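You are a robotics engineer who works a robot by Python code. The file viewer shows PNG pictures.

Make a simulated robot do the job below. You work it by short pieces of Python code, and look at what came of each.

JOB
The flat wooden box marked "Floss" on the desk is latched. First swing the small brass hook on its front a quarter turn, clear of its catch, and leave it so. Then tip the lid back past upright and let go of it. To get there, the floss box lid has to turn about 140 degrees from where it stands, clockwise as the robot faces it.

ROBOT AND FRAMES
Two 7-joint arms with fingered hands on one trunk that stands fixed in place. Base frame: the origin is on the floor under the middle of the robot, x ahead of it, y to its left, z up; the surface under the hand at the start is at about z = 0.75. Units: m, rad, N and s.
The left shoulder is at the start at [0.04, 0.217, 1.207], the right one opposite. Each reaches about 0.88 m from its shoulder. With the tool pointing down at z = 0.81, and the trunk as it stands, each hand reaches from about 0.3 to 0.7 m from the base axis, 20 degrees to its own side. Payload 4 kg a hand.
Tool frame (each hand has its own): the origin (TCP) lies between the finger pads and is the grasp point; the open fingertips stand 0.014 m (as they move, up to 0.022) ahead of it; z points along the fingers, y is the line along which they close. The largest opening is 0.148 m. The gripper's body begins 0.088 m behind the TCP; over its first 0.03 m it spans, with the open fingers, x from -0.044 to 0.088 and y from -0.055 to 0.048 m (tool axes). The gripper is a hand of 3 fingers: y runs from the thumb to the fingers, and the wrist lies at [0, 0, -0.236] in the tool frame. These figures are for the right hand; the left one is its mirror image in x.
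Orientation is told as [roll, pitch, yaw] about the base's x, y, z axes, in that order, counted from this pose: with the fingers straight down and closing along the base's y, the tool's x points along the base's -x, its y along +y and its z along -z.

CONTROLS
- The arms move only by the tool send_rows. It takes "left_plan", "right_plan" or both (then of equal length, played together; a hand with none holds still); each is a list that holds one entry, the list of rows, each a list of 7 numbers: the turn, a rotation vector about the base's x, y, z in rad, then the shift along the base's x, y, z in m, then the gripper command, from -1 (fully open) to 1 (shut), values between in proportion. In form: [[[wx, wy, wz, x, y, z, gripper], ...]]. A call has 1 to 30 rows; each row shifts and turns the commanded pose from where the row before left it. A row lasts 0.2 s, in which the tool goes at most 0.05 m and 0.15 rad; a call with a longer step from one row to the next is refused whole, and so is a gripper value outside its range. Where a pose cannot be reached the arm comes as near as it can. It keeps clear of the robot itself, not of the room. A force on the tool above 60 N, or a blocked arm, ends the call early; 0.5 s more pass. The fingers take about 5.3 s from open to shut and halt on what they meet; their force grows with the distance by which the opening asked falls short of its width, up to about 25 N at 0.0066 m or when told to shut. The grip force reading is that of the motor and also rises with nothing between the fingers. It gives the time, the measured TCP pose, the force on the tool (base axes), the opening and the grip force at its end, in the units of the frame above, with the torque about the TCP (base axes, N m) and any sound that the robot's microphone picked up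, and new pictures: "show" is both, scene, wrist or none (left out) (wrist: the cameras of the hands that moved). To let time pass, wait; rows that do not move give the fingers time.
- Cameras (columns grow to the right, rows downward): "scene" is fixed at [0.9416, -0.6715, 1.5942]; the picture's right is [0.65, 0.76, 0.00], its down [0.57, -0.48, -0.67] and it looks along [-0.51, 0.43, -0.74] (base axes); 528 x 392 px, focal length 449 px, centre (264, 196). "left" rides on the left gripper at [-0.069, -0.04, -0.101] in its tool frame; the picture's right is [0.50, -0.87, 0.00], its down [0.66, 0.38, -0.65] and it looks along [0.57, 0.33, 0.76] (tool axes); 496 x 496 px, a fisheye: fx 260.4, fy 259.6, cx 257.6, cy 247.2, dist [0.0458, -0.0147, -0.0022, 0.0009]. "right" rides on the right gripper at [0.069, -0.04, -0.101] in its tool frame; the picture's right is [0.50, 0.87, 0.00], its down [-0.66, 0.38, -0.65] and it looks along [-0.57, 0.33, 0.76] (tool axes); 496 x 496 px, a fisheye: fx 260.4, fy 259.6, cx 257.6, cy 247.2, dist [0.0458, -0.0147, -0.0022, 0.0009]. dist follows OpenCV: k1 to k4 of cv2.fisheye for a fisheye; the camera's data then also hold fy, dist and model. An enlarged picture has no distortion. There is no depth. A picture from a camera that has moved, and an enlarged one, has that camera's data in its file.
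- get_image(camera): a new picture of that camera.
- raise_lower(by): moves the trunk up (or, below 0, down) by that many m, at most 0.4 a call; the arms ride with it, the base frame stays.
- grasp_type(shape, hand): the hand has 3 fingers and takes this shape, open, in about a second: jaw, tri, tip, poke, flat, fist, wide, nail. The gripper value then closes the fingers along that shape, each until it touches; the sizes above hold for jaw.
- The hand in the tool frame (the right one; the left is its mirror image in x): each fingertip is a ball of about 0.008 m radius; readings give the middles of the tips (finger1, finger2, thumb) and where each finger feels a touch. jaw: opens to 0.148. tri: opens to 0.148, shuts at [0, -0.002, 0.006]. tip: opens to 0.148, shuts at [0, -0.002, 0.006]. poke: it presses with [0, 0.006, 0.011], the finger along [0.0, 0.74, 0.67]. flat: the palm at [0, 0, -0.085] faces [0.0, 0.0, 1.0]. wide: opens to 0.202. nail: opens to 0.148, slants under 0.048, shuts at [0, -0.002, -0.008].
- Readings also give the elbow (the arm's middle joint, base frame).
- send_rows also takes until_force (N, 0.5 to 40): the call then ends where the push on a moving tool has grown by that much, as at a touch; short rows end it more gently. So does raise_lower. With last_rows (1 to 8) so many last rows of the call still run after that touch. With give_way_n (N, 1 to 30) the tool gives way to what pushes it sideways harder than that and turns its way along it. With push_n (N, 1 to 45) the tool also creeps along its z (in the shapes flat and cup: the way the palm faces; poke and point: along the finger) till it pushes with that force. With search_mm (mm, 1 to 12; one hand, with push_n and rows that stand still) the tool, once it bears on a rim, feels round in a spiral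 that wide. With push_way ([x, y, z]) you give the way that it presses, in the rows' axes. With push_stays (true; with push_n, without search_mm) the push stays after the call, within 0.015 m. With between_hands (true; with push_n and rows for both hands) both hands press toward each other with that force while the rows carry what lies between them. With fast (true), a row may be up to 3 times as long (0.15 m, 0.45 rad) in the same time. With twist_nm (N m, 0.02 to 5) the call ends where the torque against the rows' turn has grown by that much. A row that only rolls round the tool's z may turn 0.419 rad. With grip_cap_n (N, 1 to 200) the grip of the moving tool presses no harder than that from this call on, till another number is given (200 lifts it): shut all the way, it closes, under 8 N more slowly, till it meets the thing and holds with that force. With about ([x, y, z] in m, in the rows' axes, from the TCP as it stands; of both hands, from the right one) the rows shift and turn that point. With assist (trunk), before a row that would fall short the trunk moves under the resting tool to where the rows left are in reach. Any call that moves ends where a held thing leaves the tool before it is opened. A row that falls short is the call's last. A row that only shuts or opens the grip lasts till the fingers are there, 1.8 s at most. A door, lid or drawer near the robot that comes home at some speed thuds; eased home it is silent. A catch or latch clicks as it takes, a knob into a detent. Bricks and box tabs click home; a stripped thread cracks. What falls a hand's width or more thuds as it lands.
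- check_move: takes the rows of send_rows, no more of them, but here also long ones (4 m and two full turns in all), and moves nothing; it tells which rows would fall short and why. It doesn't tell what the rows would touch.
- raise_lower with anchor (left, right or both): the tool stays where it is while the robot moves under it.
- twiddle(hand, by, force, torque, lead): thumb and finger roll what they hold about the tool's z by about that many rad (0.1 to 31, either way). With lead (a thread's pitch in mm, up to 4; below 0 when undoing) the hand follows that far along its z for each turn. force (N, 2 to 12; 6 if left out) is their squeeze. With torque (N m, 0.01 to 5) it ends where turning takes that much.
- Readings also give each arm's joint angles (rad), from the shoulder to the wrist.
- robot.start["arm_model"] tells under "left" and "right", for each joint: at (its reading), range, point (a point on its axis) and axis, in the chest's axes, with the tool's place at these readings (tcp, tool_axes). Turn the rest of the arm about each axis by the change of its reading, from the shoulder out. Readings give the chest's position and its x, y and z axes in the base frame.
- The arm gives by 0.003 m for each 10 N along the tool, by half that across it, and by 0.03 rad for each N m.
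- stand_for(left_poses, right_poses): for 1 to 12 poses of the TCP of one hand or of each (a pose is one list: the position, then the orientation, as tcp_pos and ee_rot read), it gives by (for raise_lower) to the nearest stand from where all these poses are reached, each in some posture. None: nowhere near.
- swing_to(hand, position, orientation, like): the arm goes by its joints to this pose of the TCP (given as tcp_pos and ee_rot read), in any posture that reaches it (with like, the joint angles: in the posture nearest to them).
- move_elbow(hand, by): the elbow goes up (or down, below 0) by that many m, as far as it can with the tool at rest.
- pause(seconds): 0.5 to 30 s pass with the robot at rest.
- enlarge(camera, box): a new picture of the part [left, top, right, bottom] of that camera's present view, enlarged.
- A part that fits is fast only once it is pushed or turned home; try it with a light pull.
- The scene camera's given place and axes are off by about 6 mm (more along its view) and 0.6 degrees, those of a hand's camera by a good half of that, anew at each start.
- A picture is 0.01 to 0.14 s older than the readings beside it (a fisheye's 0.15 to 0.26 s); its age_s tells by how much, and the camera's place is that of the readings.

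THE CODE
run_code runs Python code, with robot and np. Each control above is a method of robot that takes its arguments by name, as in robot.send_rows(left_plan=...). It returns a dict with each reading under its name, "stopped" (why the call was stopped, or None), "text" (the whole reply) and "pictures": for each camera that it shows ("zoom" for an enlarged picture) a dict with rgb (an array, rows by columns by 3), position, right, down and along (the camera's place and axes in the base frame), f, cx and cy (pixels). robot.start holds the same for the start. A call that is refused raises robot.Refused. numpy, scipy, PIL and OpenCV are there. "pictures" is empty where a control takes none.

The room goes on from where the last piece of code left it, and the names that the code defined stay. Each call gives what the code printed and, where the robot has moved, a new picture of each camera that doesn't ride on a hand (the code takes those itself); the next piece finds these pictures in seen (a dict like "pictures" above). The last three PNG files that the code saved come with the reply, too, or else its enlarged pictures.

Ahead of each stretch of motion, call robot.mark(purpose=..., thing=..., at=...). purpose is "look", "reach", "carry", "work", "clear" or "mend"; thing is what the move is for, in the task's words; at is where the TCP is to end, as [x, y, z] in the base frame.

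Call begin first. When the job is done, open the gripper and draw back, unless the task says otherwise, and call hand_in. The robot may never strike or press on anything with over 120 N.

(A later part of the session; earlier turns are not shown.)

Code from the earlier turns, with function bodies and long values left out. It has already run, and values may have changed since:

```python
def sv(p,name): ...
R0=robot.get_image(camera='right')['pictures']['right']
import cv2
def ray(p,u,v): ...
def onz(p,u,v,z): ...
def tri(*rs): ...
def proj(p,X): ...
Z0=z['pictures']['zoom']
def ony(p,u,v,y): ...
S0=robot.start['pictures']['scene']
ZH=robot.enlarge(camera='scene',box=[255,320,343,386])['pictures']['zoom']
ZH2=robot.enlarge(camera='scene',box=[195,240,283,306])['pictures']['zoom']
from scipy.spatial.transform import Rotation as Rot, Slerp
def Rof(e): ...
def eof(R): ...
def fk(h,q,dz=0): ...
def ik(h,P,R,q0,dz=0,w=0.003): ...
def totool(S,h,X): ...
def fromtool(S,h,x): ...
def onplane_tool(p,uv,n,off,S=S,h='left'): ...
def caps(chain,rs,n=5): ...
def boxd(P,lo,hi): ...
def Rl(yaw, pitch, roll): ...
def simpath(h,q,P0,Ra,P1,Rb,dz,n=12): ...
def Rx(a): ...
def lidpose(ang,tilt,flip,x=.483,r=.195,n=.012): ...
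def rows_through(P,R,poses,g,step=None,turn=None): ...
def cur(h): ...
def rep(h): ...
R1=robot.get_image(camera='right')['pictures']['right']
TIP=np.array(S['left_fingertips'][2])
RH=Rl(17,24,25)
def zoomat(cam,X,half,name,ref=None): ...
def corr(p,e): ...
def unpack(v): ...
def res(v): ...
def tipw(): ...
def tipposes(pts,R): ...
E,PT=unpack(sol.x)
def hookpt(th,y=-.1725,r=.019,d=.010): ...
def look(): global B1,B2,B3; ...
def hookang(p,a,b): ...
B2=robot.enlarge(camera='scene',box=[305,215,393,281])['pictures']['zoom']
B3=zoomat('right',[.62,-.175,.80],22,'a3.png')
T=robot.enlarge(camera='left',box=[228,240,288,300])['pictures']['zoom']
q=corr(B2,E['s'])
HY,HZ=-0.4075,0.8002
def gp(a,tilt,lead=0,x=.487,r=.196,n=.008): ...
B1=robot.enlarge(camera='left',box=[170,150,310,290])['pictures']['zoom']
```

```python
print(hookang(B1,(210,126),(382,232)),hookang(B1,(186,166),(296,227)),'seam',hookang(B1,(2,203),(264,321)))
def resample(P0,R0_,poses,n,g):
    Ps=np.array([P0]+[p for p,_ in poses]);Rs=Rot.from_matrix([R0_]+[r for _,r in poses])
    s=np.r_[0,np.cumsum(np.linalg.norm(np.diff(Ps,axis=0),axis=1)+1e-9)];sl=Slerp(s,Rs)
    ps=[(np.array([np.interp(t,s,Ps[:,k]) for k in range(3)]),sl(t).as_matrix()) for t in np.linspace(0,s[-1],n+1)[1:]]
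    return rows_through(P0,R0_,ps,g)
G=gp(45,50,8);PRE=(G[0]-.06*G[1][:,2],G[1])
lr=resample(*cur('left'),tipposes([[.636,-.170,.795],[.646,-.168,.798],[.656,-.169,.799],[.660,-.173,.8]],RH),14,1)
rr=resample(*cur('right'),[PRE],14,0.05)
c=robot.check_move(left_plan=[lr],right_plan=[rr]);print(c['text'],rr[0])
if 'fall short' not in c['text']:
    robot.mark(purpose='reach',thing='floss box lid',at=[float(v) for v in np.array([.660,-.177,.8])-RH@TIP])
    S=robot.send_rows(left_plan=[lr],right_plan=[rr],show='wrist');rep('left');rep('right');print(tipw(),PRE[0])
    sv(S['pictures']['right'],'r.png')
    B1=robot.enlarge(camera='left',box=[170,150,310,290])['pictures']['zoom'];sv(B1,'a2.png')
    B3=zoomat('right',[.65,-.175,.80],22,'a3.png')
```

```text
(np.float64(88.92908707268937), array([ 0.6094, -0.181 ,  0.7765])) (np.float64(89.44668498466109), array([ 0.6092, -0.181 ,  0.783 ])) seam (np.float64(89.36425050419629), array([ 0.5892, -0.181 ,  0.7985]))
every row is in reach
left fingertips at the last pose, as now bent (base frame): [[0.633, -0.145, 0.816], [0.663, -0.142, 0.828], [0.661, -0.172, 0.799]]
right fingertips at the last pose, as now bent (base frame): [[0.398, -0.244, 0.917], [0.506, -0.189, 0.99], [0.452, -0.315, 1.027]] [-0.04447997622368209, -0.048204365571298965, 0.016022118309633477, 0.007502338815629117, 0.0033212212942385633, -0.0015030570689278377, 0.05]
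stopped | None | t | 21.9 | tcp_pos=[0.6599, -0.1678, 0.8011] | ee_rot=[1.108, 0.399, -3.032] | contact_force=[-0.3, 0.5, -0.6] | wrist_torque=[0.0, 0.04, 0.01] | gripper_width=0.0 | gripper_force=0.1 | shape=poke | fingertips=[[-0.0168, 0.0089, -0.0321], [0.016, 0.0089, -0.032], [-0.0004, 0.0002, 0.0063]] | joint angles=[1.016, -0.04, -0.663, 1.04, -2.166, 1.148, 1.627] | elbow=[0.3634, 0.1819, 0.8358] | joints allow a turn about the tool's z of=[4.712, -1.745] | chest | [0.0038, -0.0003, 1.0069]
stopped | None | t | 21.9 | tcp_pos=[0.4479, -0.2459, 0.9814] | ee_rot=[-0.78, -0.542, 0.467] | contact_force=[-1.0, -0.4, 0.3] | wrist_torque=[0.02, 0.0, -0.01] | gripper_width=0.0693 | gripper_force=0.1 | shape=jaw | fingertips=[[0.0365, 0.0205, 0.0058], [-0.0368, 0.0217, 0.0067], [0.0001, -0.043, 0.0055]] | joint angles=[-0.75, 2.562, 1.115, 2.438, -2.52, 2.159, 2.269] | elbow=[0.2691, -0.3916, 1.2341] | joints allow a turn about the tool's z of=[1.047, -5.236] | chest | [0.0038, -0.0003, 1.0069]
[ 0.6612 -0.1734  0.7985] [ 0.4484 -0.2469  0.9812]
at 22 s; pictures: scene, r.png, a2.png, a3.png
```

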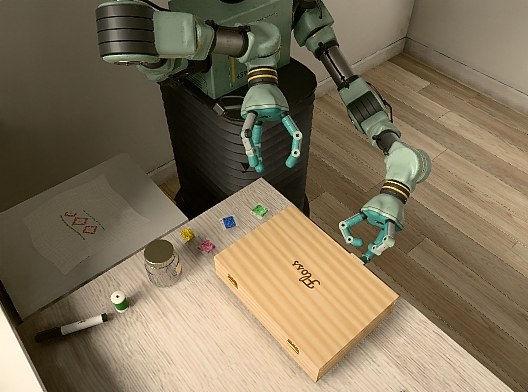

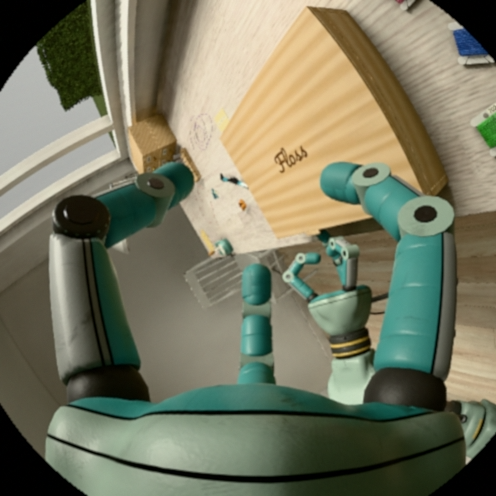

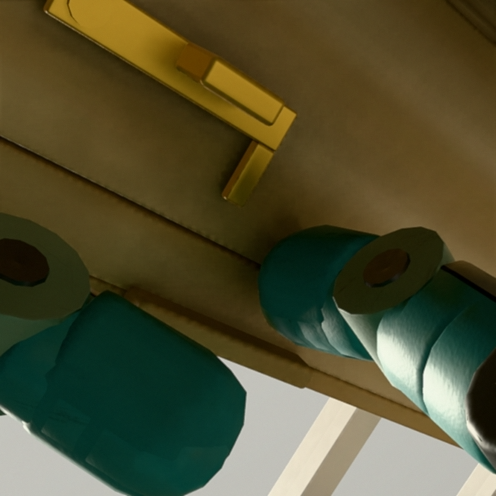

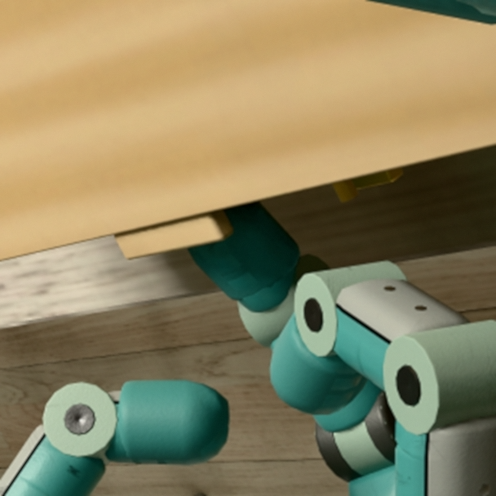

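```python
S=robot.send_rows(left_plan=[[[0,0,0,-.0001,-.0006,.0003,1]]*9],until_force=1.3);rep('left');print(tipw())
B1=robot.enlarge(camera='left',box=[170,150,310,290])['pictures']['zoom'];sv(B1,'a2.png')
B3=zoomat('right',[.65,-.175,.80],22,'a3.png')
```

```text
stopped | stopped in row 9 (left hand): the force on the tool changed by as much as was asked; the commanded pose now lies on the row's line, as far along as the tool got | t | 24.1 | tcp_pos=[0.6586, -0.1696, 0.8025] | ee_rot=[1.108, 0.399, -3.032] | contact_force=[0.5, 0.6, -0.8] | wrist_torque=[-0.03, 0.02, -0.01] | gripper_width=0.0 | gripper_force=0.0 | shape=poke | fingertips=[[-0.0168, 0.0089, -0.0321], [0.016, 0.0089, -0.032], [-0.0004, 0.0002, 0.0063]] | joint angles=[1.019, -0.045, -0.665, 1.04, -2.169, 1.147, 1.635] | elbow=[0.3648, 0.185, 0.8361] | joints allow a turn about the tool's z of=[4.712, -1.745] | chest | [0.0038, -0.0003, 1.0069]
[ 0.6599 -0.1752  0.7999]
at 24 s; pictures: scene, a2.png, a3.png
```

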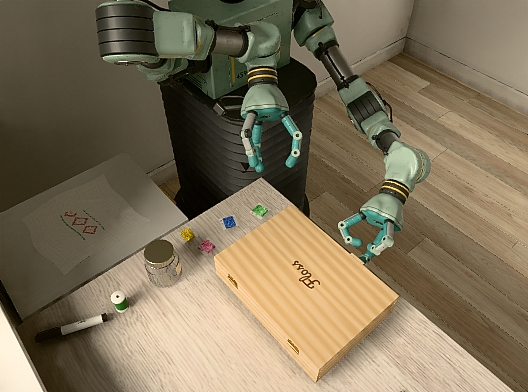

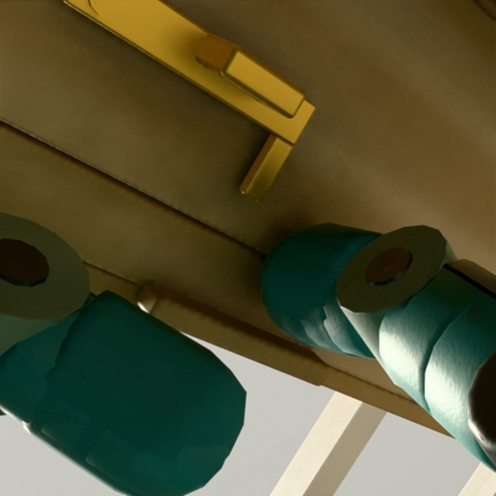

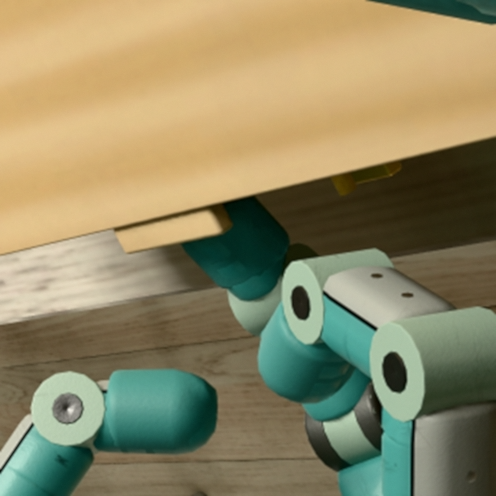

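```python
def shift(a,b,box):
    l,t,r,bt=box;A=cv2.cvtColor(np.array(a['rgb'],np.uint8),cv2.COLOR_RGB2GRAY);B=cv2.cvtColor(np.array(b['rgb'],np.uint8),cv2.COLOR_RGB2GRAY)
    m=cv2.matchTemplate(B,A[t:bt,l:r],cv2.TM_CCOEFF_NORMED);_,mx,_,loc=cv2.minMaxLoc(m)
    q=corr(a,E['s']);return onz(q,loc[0],loc[1],.8)-onz(q,l,t,.8),round(mx,2)
def boxshift():
    h=robot.enlarge(camera='scene',box=[255,320,343,386])['pictures']['zoom'];h2=robot.enlarge(camera='scene',box=[195,240,283,306])['pictures']['zoom']
    print('far hinge',shift(ZH,h,(185,100,275,215)),'near hinge',shift(ZH2,h2,(190,190,265,295)));return h,h2
boxshift()
B2=robot.enlarge(camera='scene',box=[305,215,393,281])['pictures']['zoom'];sv(B2,'a4.png');rep('right')
```

```text
far hinge (array([0., 0., 0.]), 0.98) near hinge (array([0., 0., 0.]), 0.99)
stopped | stopped in row 9 (left hand): the force on the tool changed by as much as was asked; the commanded pose now lies on the row's line, as far along as the tool got | t | 24.1 | tcp_pos=[0.4478, -0.246, 0.9814] | ee_rot=[-0.78, -0.541, 0.467] | contact_force=[-0.2, -0.3, -0.4] | wrist_torque=[0.02, 0.01, 0.0] | gripper_width=0.0693 | gripper_force=0.1 | shape=jaw | fingertips=[[0.0365, 0.0205, 0.0058], [-0.0368, 0.0217, 0.0067], [0.0001, -0.043, 0.0055]] | joint angles=[-0.75, 2.562, 1.115, 2.438, -2.52, 2.159, 2.269] | elbow=[0.2691, -0.3916, 1.2341] | chest | [0.0038, -0.0003, 1.0069]
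at 24 s; pictures: a4.png
```

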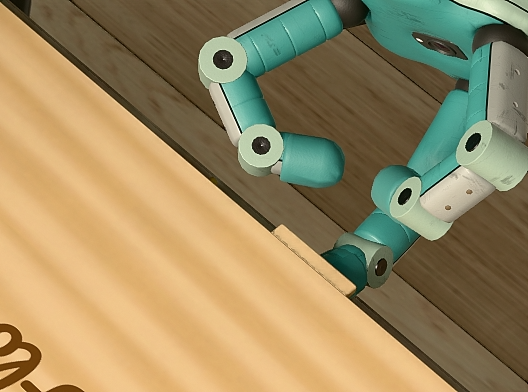

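```python
def arcpt(a,r,x=.659): return np.array([x,HY,HZ])+Rx(a)@[0,r,0]
def polar(p): return round(float(np.degrees(np.arctan2(p[2]-HZ,p[1]-HY))),2),round(float(np.hypot(p[2]-HZ,p[1]-HY)),4)
robot.mark(purpose='work',thing='floss box lid',at=[float(v) for v in arcpt(46,.231)-RH@TIP])
rows=rows_through(*cur('left'),tipposes([arcpt(a,r) for a,r in ((.5,.2315),(1.2,.2311),(2.2,.2310),(3.5,.2310),(5,.2310),(6.5,.2310),(8,.2310))],RH),1)
S=robot.send_rows(left_plan=[rows],until_force=8);rep('left');print(tipw(),polar(tipw()))
def look2():
    global B1,B2,B3
    B1=robot.enlarge(camera='left',box=[170,150,310,290])['pictures']['zoom'];sv(B1,'a2.png')
    B3=zoomat('right',tipw(),22,'a3.png');B2=zoomat('scene',tipw(),44,'a4.png');boxshift()
look2()
```

```text
stopped | None | t | 26.2 | tcp_pos=[0.6582, -0.1723, 0.8343] | ee_rot=[1.12, 0.399, -3.025] | contact_force=[0.9, 3.0, -1.2] | wrist_torque=[0.0, 0.0, 0.01] | gripper_width=0.0 | gripper_force=0.2 | shape=poke | fingertips=[[-0.0168, 0.0089, -0.0321], [0.016, 0.0089, -0.032], [-0.0004, 0.0002, 0.0063]] | touch=[None, None, [-0.0021, 0.002, 0.0148]] | joint angles=[1.059, -0.044, -0.667, 1.072, -2.182, 1.171, 1.693] | elbow=[0.3693, 0.1829, 0.8498] | joints allow a turn about the tool's z of=[4.712, -1.571] | chest | [0.004, 0.0001, 1.0069]
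[ 0.6595 -0.1779  0.8318] (7.83, 0.2317)
far hinge (array([ 0.    , -0.0005,  0.    ]), 0.78) near hinge (array([-0.0002, -0.0003,  0.    ]), 0.84)
at 26 s; pictures: scene, a2.png, a3.png, a4.png
```

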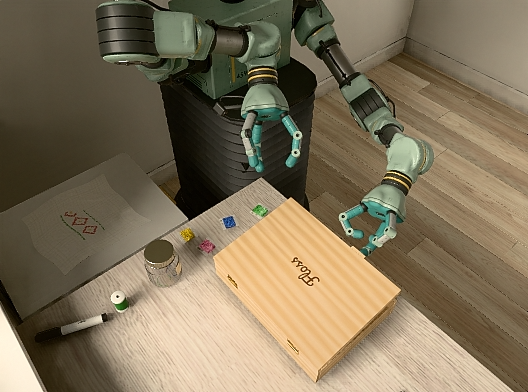

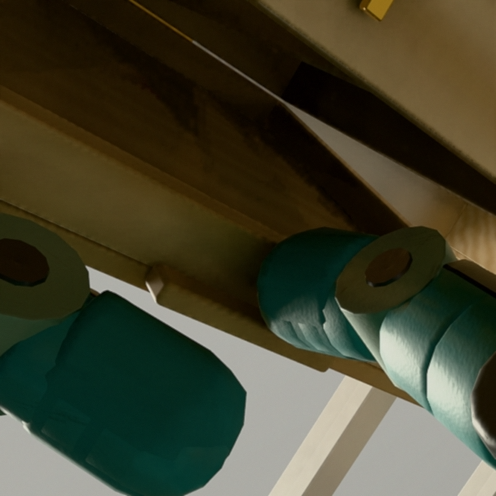

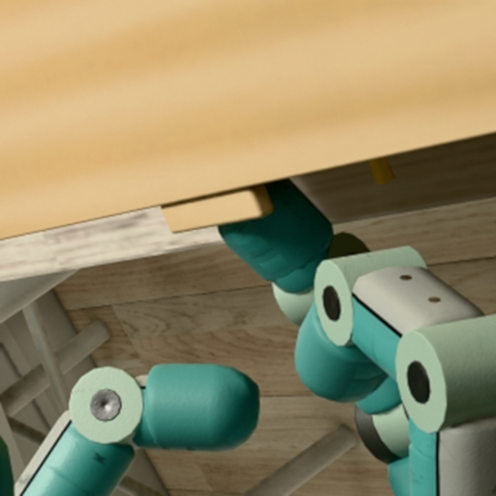

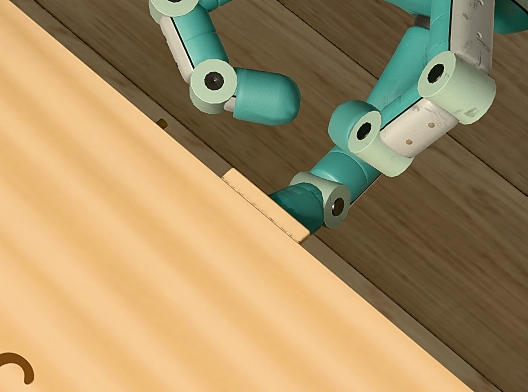

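```python
def lift(a1,dr=0,step=2.):
    global S
    a,r=polar(tipw());x=tipw()[0];n=int(np.ceil((a1-a)/step))
    pts=[arcpt(a+(a1-a)*t,r+dr*t,x) for t in np.linspace(0,1,n+1)]
    rows=[[0,0,0]+[float(v) for v in d]+[1] for d in np.diff(pts,axis=0)]
    S=robot.send_rows(left_plan=[rows]);rep('left');print(tipw(),polar(tipw()))
lift(25);look2()
```

```text
stopped | None | t | 28.4 | tcp_pos=[0.6581, -0.1931, 0.902] | ee_rot=[1.121, 0.397, -3.027] | contact_force=[-0.3, 1.3, -0.7] | wrist_torque=[0.01, 0.01, 0.01] | gripper_width=0.0 | gripper_force=0.2 | shape=poke | fingertips=[[-0.0168, 0.0089, -0.0321], [0.016, 0.0089, -0.032], [-0.0004, 0.0002, 0.0063]] | touch=[None, None, [-0.0012, 0.0012, 0.0149]] | joint angles=[1.182, -0.079, -0.679, 1.063, -2.206, 1.218, 1.796] | elbow=[0.3858, 0.1684, 0.8894] | joints allow a turn about the tool's z of=[4.887, -1.571] | chest | [0.0039, -0.0002, 1.0069]
[ 0.6594 -0.1988  0.8995] (25.44, 0.2312)
far hinge (array([0.0268, 0.0175, 0.    ]), 0.55) near hinge (array([-0.0197, -0.0188,  0.    ]), 0.59)
at 28 s; pictures: scene, a2.png, a3.png, a4.png
```

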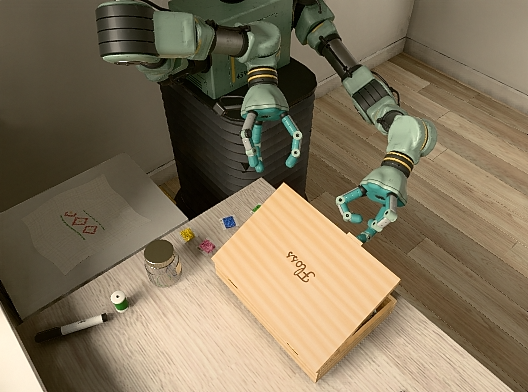

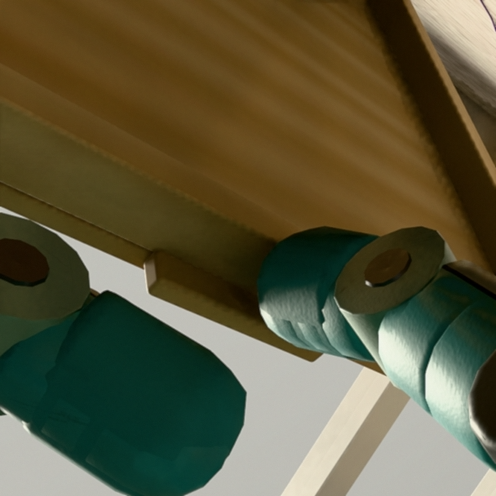

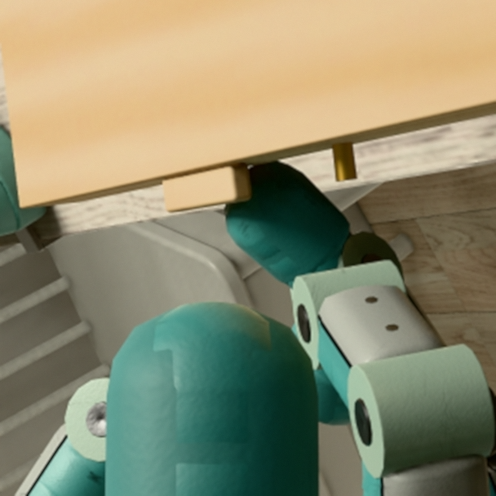

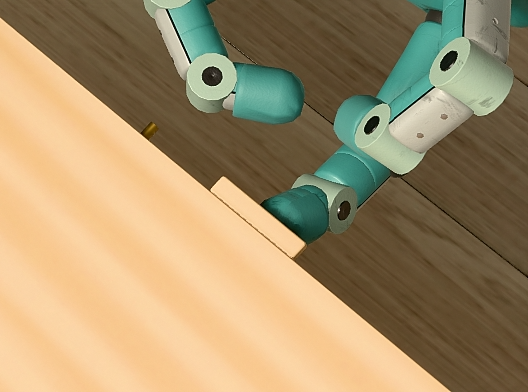

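```python
lift(46,-.0008)
RP=robot.get_image(camera='right')['pictures']['right'];sv(RP,'r.png')
LP=robot.get_image(camera='left')['pictures']['left'];sv(LP,'l.png')
Z1=robot.enlarge(camera='scene',box=[170,130,430,392])['pictures']['zoom'];sv(Z1,'z.png')
def lidpt(a,x,r,n): return np.array([x,HY,HZ])+Rx(a)@[0,r,n]
for a in (44,46):
    print(a,[proj(corr(Z1,E['s']),lidpt(a,x,.223,.0152)) for x in (.461,.769)],[proj(corr(RP,E['r']),lidpt(a,x,.223,.0152)) for x in (.461,.769)])
print(proj(corr(Z1,E['s']),PT['bfb']))
```

```text
stopped | None | t | 31.7 | tcp_pos=[0.6566, -0.2431, 0.9668] | ee_rot=[1.12, 0.4, -3.028] | contact_force=[0.5, 1.0, -0.3] | wrist_torque=[0.02, 0.0, 0.0] | gripper_width=0.0 | gripper_force=0.1 | shape=poke | fingertips=[[-0.0168, 0.0089, -0.0321], [0.016, 0.0089, -0.032], [-0.0004, 0.0002, 0.0063]] | touch=[None, None, [-0.001, 0.0023, 0.0148]] | joint angles=[1.351, -0.201, -0.677, 0.892, -2.208, 1.216, 1.841] | elbow=[0.3903, 0.1263, 0.952] | joints allow a turn about the tool's z of=[4.887, -1.396] | chest | [0.004, -0.0006, 1.0069]
[ 0.6579 -0.2487  0.9643] (45.95, 0.2283)
44 [array([216.4658,  64.0429]), array([401.0135, 216.387 ])] [array([259.9115, 202.8875]), array([188.9613, 245.8002])]
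46 [array([213.0782,  63.3185]), array([398.4997, 216.8377])] [array([247.2096, 197.6451]), array([184.5762, 244.3216])]
[287.7895 378.4651]
at 32 s; pictures: scene, r.png, l.png, z.png
```

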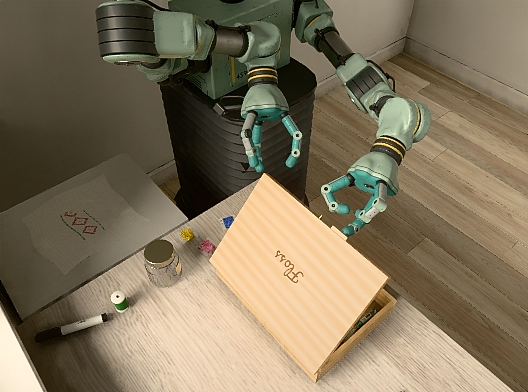

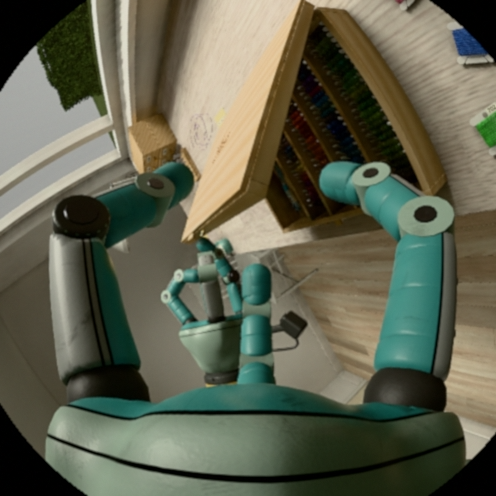

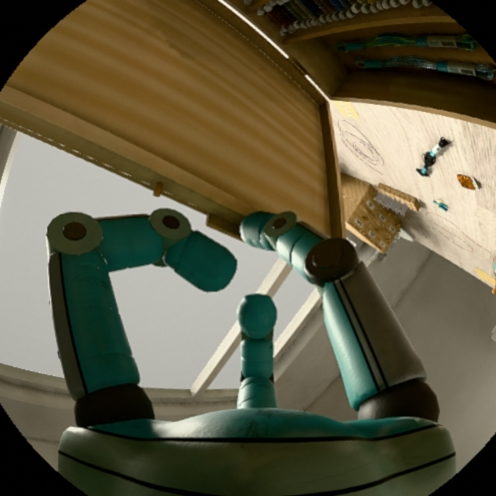

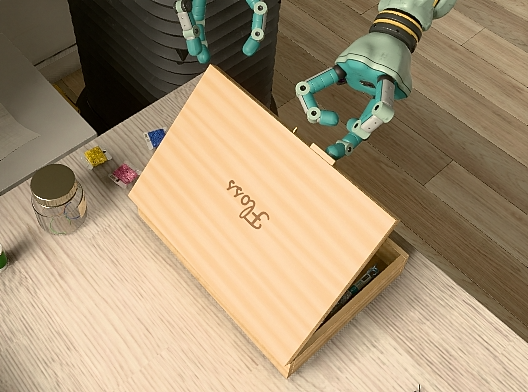

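```python
C1=robot.enlarge(camera='right',box=[150,100,370,320])['pictures']['zoom'];sv(C1,'a2.png')
C2=robot.enlarge(camera='scene',box=[225,135,313,201])['pictures']['zoom'];sv(C2,'a3.png')
C3=robot.enlarge(camera='scene',box=[290,270,420,392])['pictures']['zoom'];sv(C3,'a4.png')
for t in S['right_fingertips']:
    X=fromtool(S,'right',t);print(proj(corr(C1,E['r']),X),proj(corr(C2,E['s']),X))
for n in (.0152,0): 
    X=lidpt(46,.461,.223,n);print(proj(corr(C1,E['r']),X),proj(corr(C2,E['s']),X))
    for r in (.003,.223): print('far',proj(corr(C3,E['s']),lidpt(46,.769,r,n)))
```

```text
[395.995  222.6846] [214.4197 191.451 ]
[242.7998 401.688 ] [390.3404 163.9996]
[ 82.8016 220.7744] [180.8631 160.1102]
[221.4843 242.6666] [246.1229 221.8421]
far [133.2176 334.0535]
far [376.2222  15.9219]
[269.169  260.1337] [270.9612 229.3169]
far [146.016 328.332]
far [385.7707  15.2212]
at 32 s; pictures: a2.png, a3.png, a4.png
```

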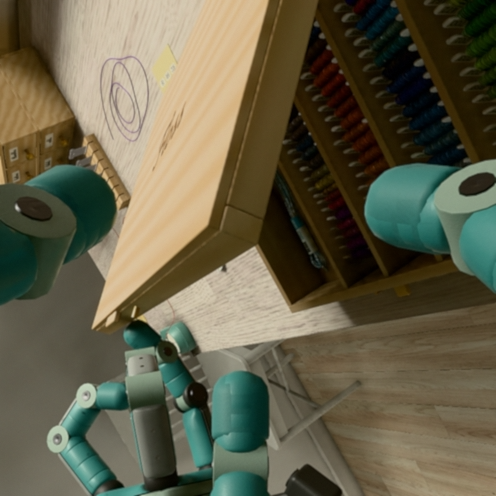

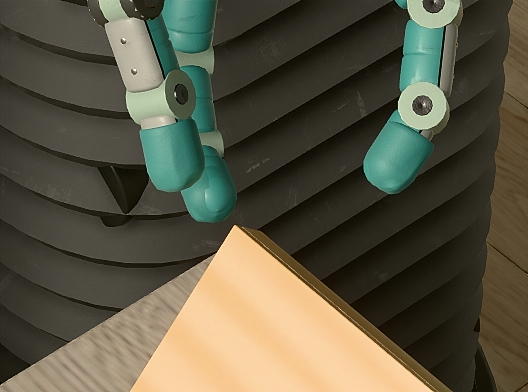

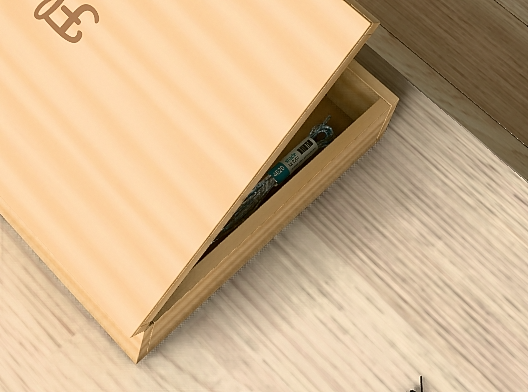

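```python
ct=tri(ray(corr(C1,E['r']),220,230),ray(corr(C2,E['s']),235,224));cb=tri(ray(corr(C1,E['r']),258,245),ray(corr(C2,E['s']),261,231))
print(ct,cb,polar(ct[0]),polar(cb[0]),totool(S,'right',ct[0]),totool(S,'right',cb[0]))
def onx(p,u,v,x):
    o,d=ray(p,u,v);return o+d*(x-o[0])/d[0]
q=corr(C3,E['s'])
for uv in ((134,337),(372,24),(380,23),(139,363),(398,98),(152,322)): print(uv,onx(q,*uv,.7693),polar(onx(q,*uv,.7693)))
print(polar(onx(corr(C2,E['s']),235,224,.461)),polar(onx(corr(Z0,E['s']),240,29,.461)),polar(onx(corr(Z0,E['s']),446,206,.7693)),PT['bfb'])
```

```text
(array([ 0.4589, -0.2666,  0.9707]), [0.0, 0.0]) (array([ 0.4605, -0.2573,  0.9621]), [0.0007, 0.0007]) (50.42, 0.2212) (47.15, 0.2208) [ 0.0051 -0.0101  0.0233] [0.0047 0.0025 0.0253]
(134, 337) [ 0.7693 -0.4155  0.808 ] (135.69, 0.0112)
(372, 24) [ 0.7693 -0.2657  0.9664] (49.52, 0.2185)
(380, 23) [ 0.7693 -0.2567  0.958 ] (46.3, 0.2183)
(139, 363) [ 0.7693 -0.4051  0.7506] (-87.24, 0.0496)
(398, 98) [ 0.7693 -0.1903  0.8044] (1.1, 0.2172)
(152, 322) [ 0.7693 -0.4015  0.8055] (41.38, 0.008)
(51.21, 0.2222) (3.53, 0.2249) (5.13, 0.2192) [ 0.7689 -0.4051  0.7495]
at 32 s; pictures: none, as the robot has not moved
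```

```python
print(onx(corr(ZH,E['s']),383,293,.7693),onx(corr(ZH,E['s']),366,373,.7693))
HY,HZ=-0.4055,0.799
P,R=cur('right');GP=P+R@[.003,-.003,.057]
Hh=np.array([0,HY,HZ])
def swung(P,R,da): return Hh+Rx(da)@(P-Hh),Rx(da)@R
c=robot.check_move(right_plan=[rows_through(P,R,[(GP,R)]+[swung(GP,R,d) for d in range(10,101,10)],.7)]);print(c['text'])
if 'fall short' not in c['text']:
    robot.mark(purpose='reach',thing='floss box lid',at=[float(v) for v in GP])
    rows=rows_through(P,R,[(GP,R)],.05,.008,.1)
    rows=[r[:6]+[float(g)] for r,g in zip(rows,np.linspace(.07,.25,len(rows)))]
    S=robot.send_rows(right_plan=[rows],until_force=3);rep('right');rep('left');print(GP)
    C1=robot.enlarge(camera='right',box=[140,130,370,360])['pictures']['zoom'];sv(C1,'a2.png')
    C2=robot.enlarge(camera='scene',box=[225,135,313,201])['pictures']['zoom'];sv(C2,'a3.png')
```

```text
[ 0.7693 -0.4055  0.8162] [ 0.7693 -0.405   0.7513]
every row is in reach
right fingertips at the last pose, as now bent (base frame): [[0.458, -0.54, 0.907], [0.515, -0.582, 0.928], [0.486, -0.59, 0.861]]
stopped | None | t | 34.5 | tcp_pos=[0.482, -0.2768, 0.9466] | ee_rot=[-0.78, -0.539, 0.467] | contact_force=[0.0, 0.3, 0.9] | wrist_torque=[-0.01, -0.03, 0.04] | gripper_width=0.0556 | gripper_force=0.0 | shape=jaw | fingertips=[[0.0315, 0.0179, 0.006], [-0.0309, 0.0181, 0.006], [-0.0003, -0.0356, 0.0057]] | joint angles=[-0.826, 2.492, 0.998, 2.389, -2.651, 2.065, 2.26] | elbow=[0.2756, -0.4195, 1.2026] | joints allow a turn about the tool's z of=[0.873, -5.411] | chest | [0.0041, -0.0007, 1.0069]
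stopped | None | t | 34.5 | tcp_pos=[0.657, -0.2428, 0.9673] | ee_rot=[1.12, 0.4, -3.027] | contact_force=[0.6, 1.3, -0.2] | wrist_torque=[-0.03, 0.03, 0.02] | gripper_width=0.0 | gripper_force=0.1 | shape=poke | fingertips=[[-0.0168, 0.0089, -0.0321], [0.016, 0.0089, -0.032], [-0.0004, 0.0002, 0.0063]] | touch=[None, None, [-0.0016, 0.0007, 0.0156]] | joint angles=[1.351, -0.199, -0.677, 0.892, -2.208, 1.216, 1.841] | elbow=[0.3895, 0.1299, 0.9532] | chest | [0.0041, -0.0007, 1.0069]
[ 0.4822 -0.2758  0.9469]
at 34 s; pictures: scene, a2.png, a3.png
```

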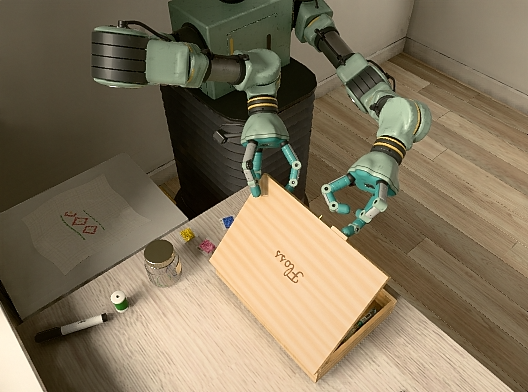

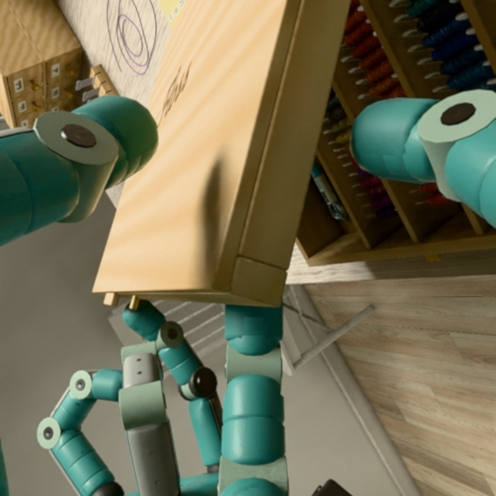

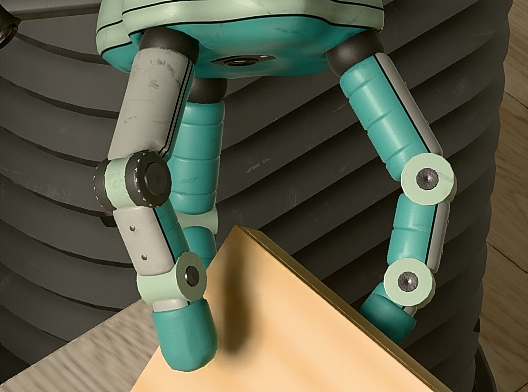

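```python
S=robot.send_rows(right_plan=[[[0,0,0,0,0,0,1]]*3],grip_cap_n=5);rep('right');rep('left')
C1=robot.enlarge(camera='right',box=[140,130,370,360])['pictures']['zoom'];sv(C1,'a2.png')
C2=robot.enlarge(camera='scene',box=[225,135,313,201])['pictures']['zoom'];sv(C2,'a3.png')
C3=robot.enlarge(camera='left',box=[0,60,30,170])['pictures']['zoom'];sv(C3,'a4.png')
```

```text
stopped | None | t | 37.2 | tcp_pos=[0.4823, -0.2771, 0.9464] | ee_rot=[-0.782, -0.541, 0.466] | contact_force=[0.4, 0.1, 0.6] | mean force=[0.15, 0.12, 0.03] | wrist_torque=[-0.1, 0.0, -0.03] | gripper_width=0.0107 | gripper_force=5.5 | shape=jaw | fingertips=[[0.0079, 0.004, 0.0047], [-0.0052, 0.0041, 0.0061], [0.0002, -0.0189, 0.0064]] | touch=[None, [-0.0213, 0.0052, -0.0098], [0.0, -0.0124, 0.0073]] | joint angles=[-0.826, 2.496, 0.995, 2.389, -2.655, 2.065, 2.26] | elbow=[0.2764, -0.4156, 1.2041] | joints allow a turn about the tool's z of=[0.873, -5.411] | chest | [0.0052, -0.0013, 1.0072]
stopped | None | t | 37.2 | tcp_pos=[0.6569, -0.2431, 0.9673] | ee_rot=[1.12, 0.4, -3.028] | contact_force=[-0.7, 0.1, -0.9] | mean force=[0.22, 0.53, -0.14] | wrist_torque=[-0.03, 0.01, -0.01] | gripper_width=0.0 | gripper_force=0.2 | shape=poke | fingertips=[[-0.0168, 0.0089, -0.0321], [0.016, 0.0089, -0.032], [-0.0004, 0.0002, 0.0063]] | joint angles=[1.351, -0.199, -0.677, 0.892, -2.208, 1.216, 1.841] | elbow=[0.3895, 0.1299, 0.9532] | chest | [0.0052, -0.0013, 1.0072]
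at 37 s; pictures: scene, a2.png, a3.png, a4.png
```

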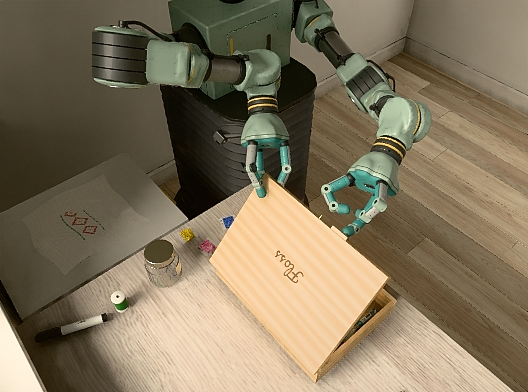

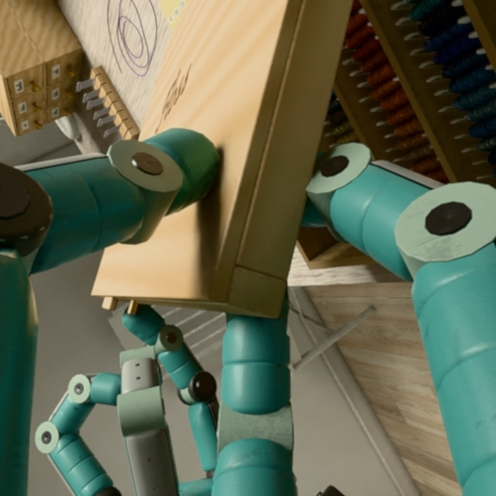

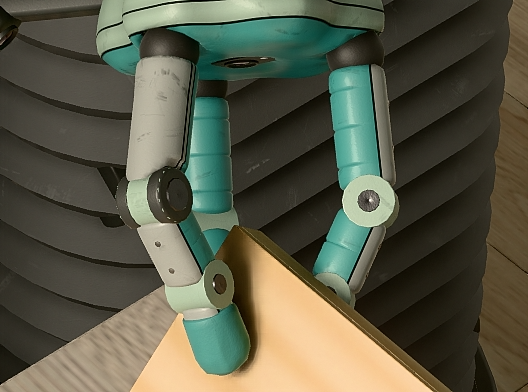

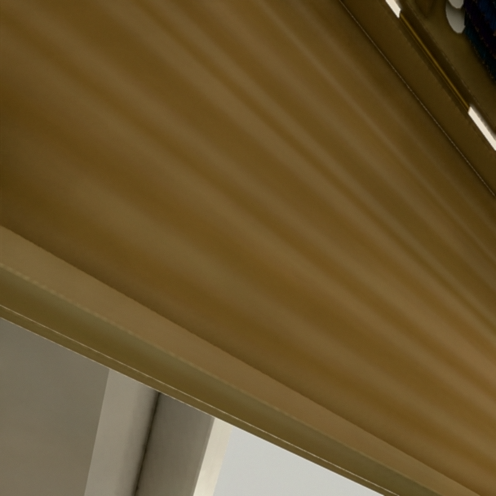

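```python
A_G=47.0;RG=cur('right')[1]
def handang(): return A_G+np.degrees(Rot.from_matrix(cur('right')[1]@RG.T).as_rotvec()[0])
def swingrows(da,step=3.,g=1):
    P,R=cur('right');n=int(np.ceil(abs(da)/step))
    return rows_through(P,R,[swung(P,R,d) for d in np.linspace(0,da,n+1)[1:]],g)
robot.mark(purpose='work',thing='floss box lid',at=[float(v) for v in swung(*cur('right'),93)[0]])
rr=swingrows(40,2.7)
lr=resample(*cur('left'),[(np.array([.59,-.08,.945]),cur('left')[1])],len(rr),1)
S=robot.send_rows(left_plan=[lr],right_plan=[rr]);rep('right');rep('left');print(handang(),polar(cur('right')[0]),polar(GP))
def look3():
    global C1,C3,LP
    C1=robot.get_image(camera='right')['pictures']['right'];sv(C1,'a2.png')
    C3=robot.enlarge(camera='scene',box=[290,270,420,392])['pictures']['zoom'];sv(C3,'a3.png')
    LP=robot.get_image(camera='left')['pictures']['left'];sv(LP,'a4.png')
look3()
```

```text
stopped | None | t | 41.6 | tcp_pos=[0.4828, -0.4025, 0.9954] | ee_rot=[0.07, -0.702, -0.054] | contact_force=[-0.7, -0.1, 2.7] | wrist_torque=[-0.1, -0.04, -0.02] | gripper_width=0.0107 | gripper_force=5.0 | shape=jaw | fingertips=[[0.0063, 0.0043, 0.0051], [-0.0052, 0.0041, 0.0061], [0.0002, -0.0189, 0.0064]] | touch=[None, [-0.0209, 0.0061, -0.0087], [-0.0007, -0.0122, 0.0065]] | joint angles=[-0.756, 1.785, 1.248, 2.08, -2.11, 1.609, 1.857] | elbow=[0.1189, -0.5675, 1.0782] | joints allow a turn about the tool's z of=[1.222, -4.887] | chest | [0.0034, -0.0011, 1.0074]
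stopped | None | t | 41.6 | tcp_pos=[0.5915, -0.0786, 0.946] | ee_rot=[1.12, 0.4, -3.027] | contact_force=[0.8, -0.9, -0.8] | wrist_torque=[0.04, 0.02, 0.0] | gripper_width=0.0 | gripper_force=0.1 | shape=poke | fingertips=[[-0.0168, 0.0089, -0.0321], [0.016, 0.0089, -0.032], [-0.0004, 0.0002, 0.0063]] | joint angles=[1.105, 0.237, -0.632, 1.611, -2.213, 1.417, 2.014] | elbow=[0.3708, 0.2859, 0.8673] | joints allow a turn about the tool's z of=[5.236, -1.396] | chest | [0.0034, -0.0011, 1.0074]
87.22142470985165 (89.12, 0.1964) (48.75, 0.1967)
at 42 s; pictures: scene, a2.png, a3.png, a4.png
```

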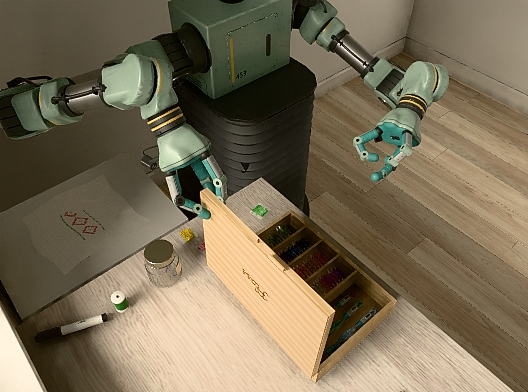

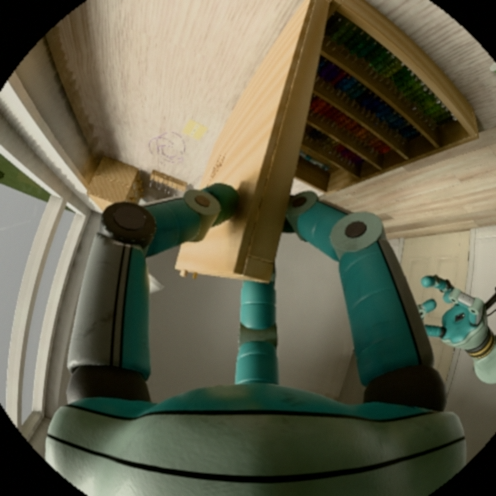

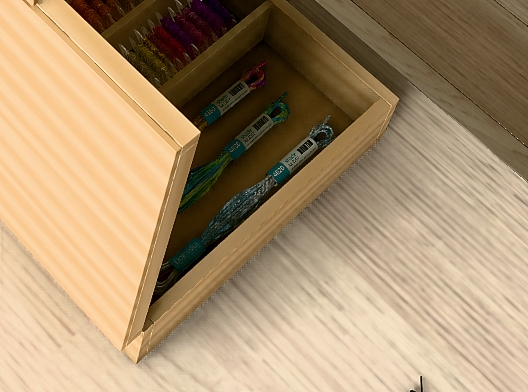

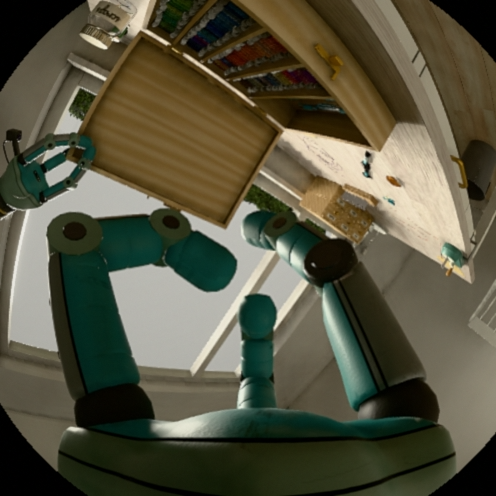

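```python
q=corr(C3,E['s']);print(polar(onx(q,199,131,.7693)),polar(onx(q,181,149,.7693)))
HY,HZ=-0.4072,0.7995;Hh=np.array([0,HY,HZ])
rr=swingrows(41,2.7)
S=robot.send_rows(right_plan=[rr]);rep('right');print(handang(),polar(cur('right')[0]))
look3()
```

```text
(88.37, 0.2193) (91.2, 0.2162)
stopped | None | t | 45.3 | tcp_pos=[0.4828, -0.5314, 0.9502] | ee_rot=[0.897, -0.481, -0.536] | contact_force=[-0.7, -2.7, 2.3] | wrist_torque=[-0.11, 0.0, -0.02] | gripper_width=0.0107 | gripper_force=5.3 | shape=jaw | fingertips=[[0.0063, 0.0043, 0.0051], [-0.0052, 0.0041, 0.0061], [0.0002, -0.0189, 0.0064]] | touch=[None, [-0.0208, 0.0053, -0.0085], [0.0001, -0.0132, 0.0067]] | joint angles=[-0.85, 1.557, 1.121, 1.435, -1.271, 1.374, 1.269] | elbow=[0.0637, -0.5792, 1.0118] | joints allow a turn about the tool's z of=[1.745, -4.189] | chest | [0.0034, -0.0025, 1.0069]
128.0127642553814 (129.49, 0.1953)
at 45 s; pictures: scene, a2.png, a3.png, a4.png
```

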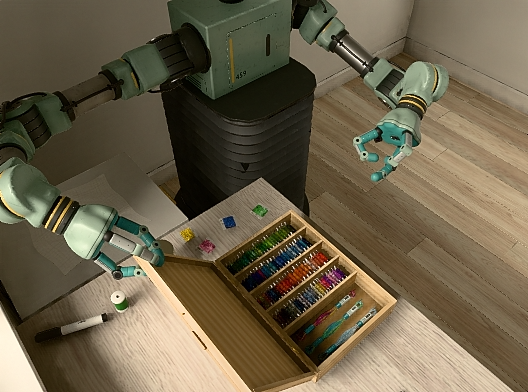

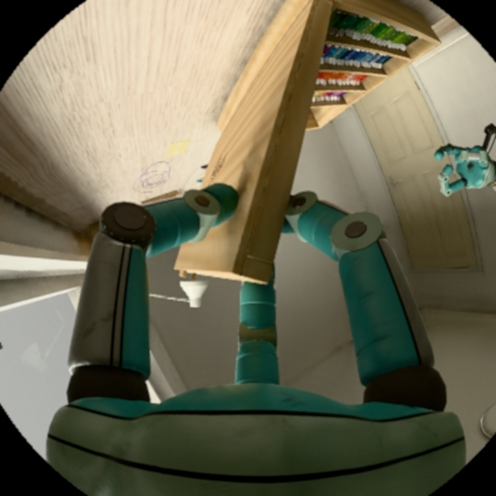

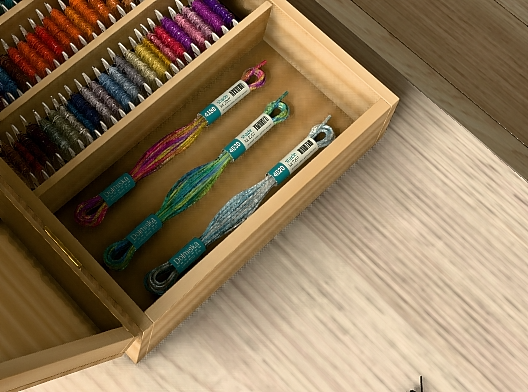

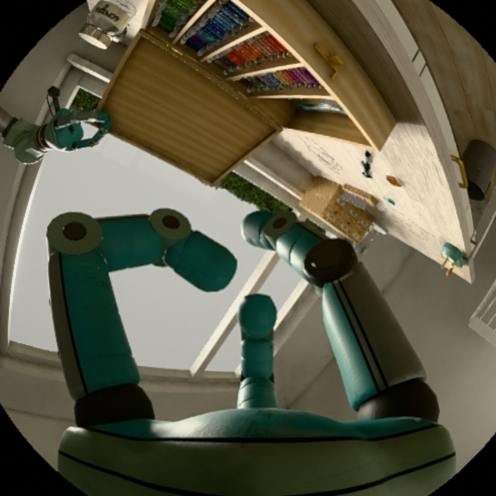

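```python
print('cam at 145',swung(np.array(C1['position']),np.eye(3),17)[0],'jar',tri(ray(corr(S0,E['s']),160,251),ray(corr(R0,E['r']),147,74),ray(corr(R1,E['r']),85,95)))
rr=swingrows(12,1.2);rad=Rx(133)@[0,1,0]
rr=[r[:3]+[float(v) for v in np.array(r[3:6])+rad*.0008/len(rr)]+[1] for r in rr]
S=robot.send_rows(right_plan=[rr],until_force=2.0);rep('right');print(handang(),polar(cur('right')[0]),Rx(-handang())@S['right_contact_force'])
look3()
```

```text
cam at 145 [ 0.3642 -0.6181  0.8887] jar (array([ 0.3869, -0.4888,  0.8322]), [0.0011, 0.0023, 0.0013])
stopped | stopped in row 10 (right hand): the force on the tool changed by as much as was asked; the commanded pose now lies on the row's line, as far along as the tool got | t | 48.2 | tcp_pos=[0.4828, -0.5591, 0.9214] | ee_rot=[1.082, -0.367, -0.61] | contact_force=[-1.5, -1.3, -1.0] | wrist_torque=[-0.08, 0.02, -0.02] | gripper_width=0.0107 | gripper_force=4.7 | shape=jaw | fingertips=[[0.0078, 0.0038, 0.0053], [-0.0047, 0.0038, 0.0058], [0.0002, -0.0189, 0.0064]] | touch=[None, [-0.0214, 0.0042, -0.0091], [-0.0005, -0.0134, 0.0051]] | joint angles=[-0.948, 1.595, 1.0, 1.197, -0.925, 1.415, 1.011] | elbow=[0.0788, -0.5831, 1.0137] | joints allow a turn about the tool's z of=[1.92, -4.014] | chest | [0.0034, -0.0025, 1.0069]
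139.66305278912864 (141.25, 0.1948) [-1.5     0.3436  1.6037]
at 48 s; pictures: scene, a2.png, a3.png, a4.png
```

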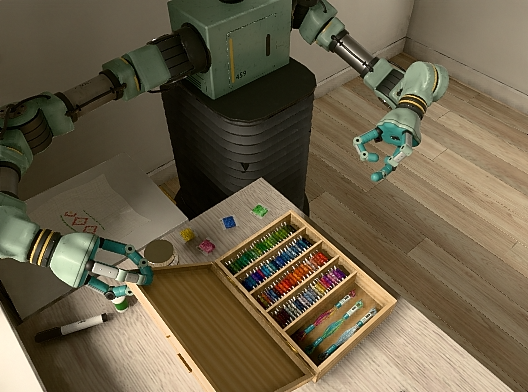

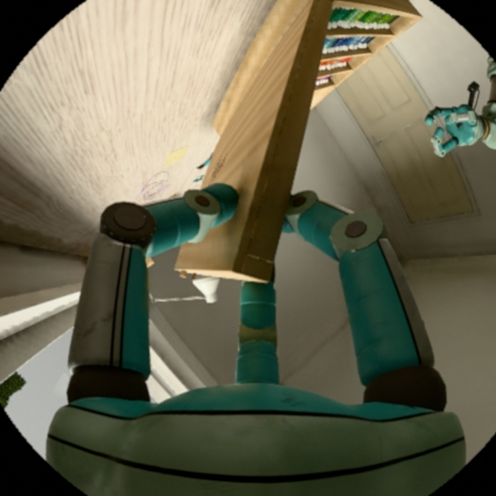

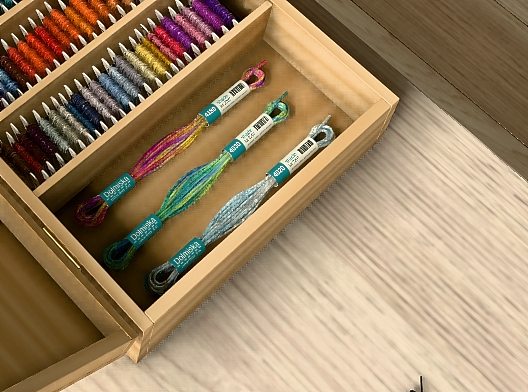

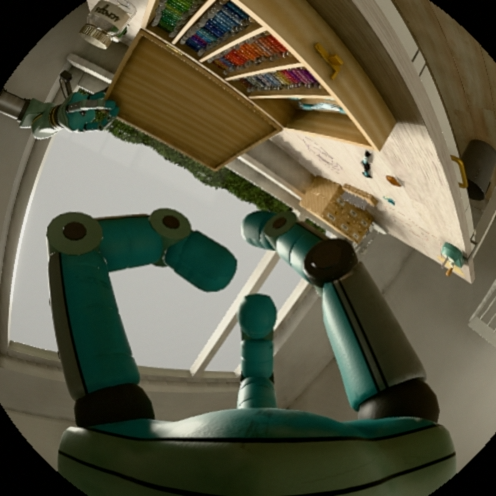

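```python
rr=swingrows(6,.6)
S=robot.send_rows(right_plan=[rr],until_force=2.0);rep('right');print(handang(),polar(cur('right')[0]),Rx(-handang())@S['right_contact_force'])
look3()
```

```text
stopped | stopped in row 3 (right hand): the force on the tool changed by as much as was asked; the commanded pose now lies on the row's line, as far along as the tool got | t | 49.4 | tcp_pos=[0.4829, -0.5606, 0.9192] | ee_rot=[1.093, -0.362, -0.609] | contact_force=[-1.0, -1.4, -0.3] | wrist_torque=[-0.06, 0.06, -0.02] | gripper_width=0.0107 | gripper_force=5.0 | shape=jaw | fingertips=[[0.0078, 0.0038, 0.0053], [-0.0047, 0.0038, 0.0058], [0.0002, -0.0189, 0.0064]] | touch=[None, [-0.0211, 0.0048, -0.0087], [0.0002, -0.0131, 0.0069]] | joint angles=[-0.955, 1.602, 0.988, 1.178, -0.899, 1.429, 0.981] | elbow=[0.0778, -0.5819, 1.0145] | joints allow a turn about the tool's z of=[1.92, -3.84] | chest | [0.0035, -0.0025, 1.0069]
140.30976131696673 (142.03, 0.1946) [-1.      0.8857  1.1249]
at 49 s; pictures: scene, a2.png, a3.png, a4.png
```

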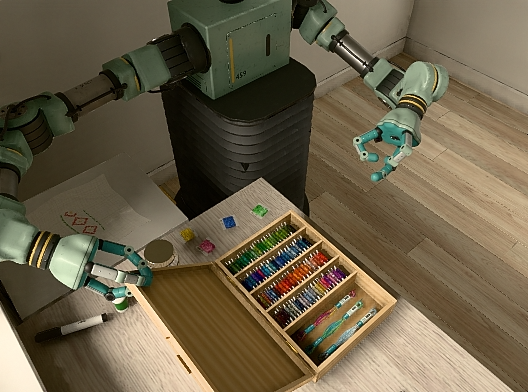

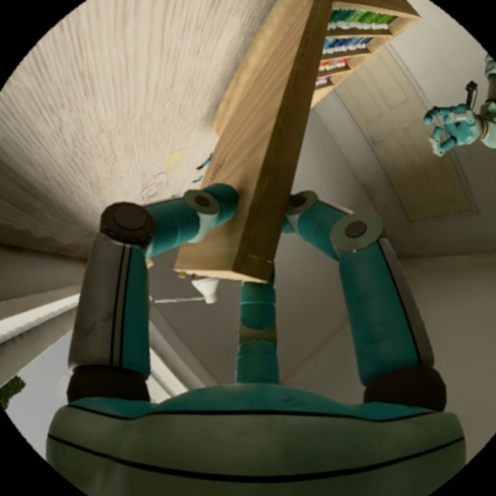

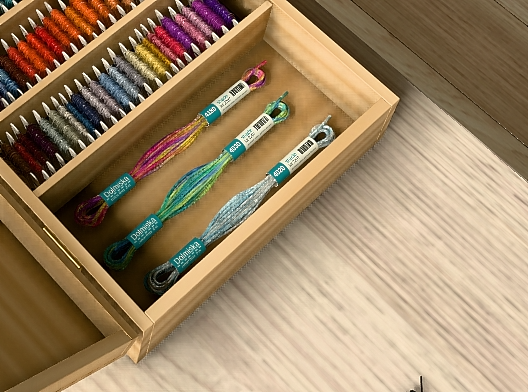

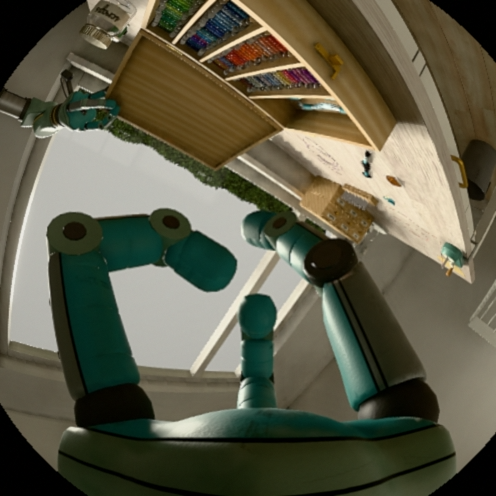

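```python
P,R=cur('right');OUT=P-.09*R[:,2]+[0,0,.02]
robot.mark(purpose='clear',thing='floss box lid',at=[float(v) for v in OUT])
S=robot.send_rows(right_plan=[[[0,0,0,0,0,0,float(g)] for g in np.linspace(.8,.12,11)]]);rep('right')
look3()
```

```text
stopped | None | t | 53.7 | tcp_pos=[0.4823, -0.5613, 0.9199] | ee_rot=[1.102, -0.361, -0.613] | contact_force=[0.4, -1.2, -1.4] | mean force=[-0.34, -0.76, -0.84] | wrist_torque=[-0.02, -0.01, 0.0] | gripper_width=0.0644 | gripper_force=0.0 | shape=jaw | fingertips=[[0.036, 0.021, 0.006], [-0.0349, 0.0207, 0.006], [0.0002, -0.04, 0.0059]] | touch=[None, None, [-0.0003, -0.0325, 0.0061]] | joint angles=[-0.956, 1.599, 0.986, 1.185, -0.888, 1.422, 0.983] | elbow=[0.0774, -0.5822, 1.0146] | joints allow a turn about the tool's z of=[1.92, -3.84] | chest | [0.0037, -0.0025, 1.0069]
at 54 s; pictures: scene, a2.png, a3.png, a4.png
```

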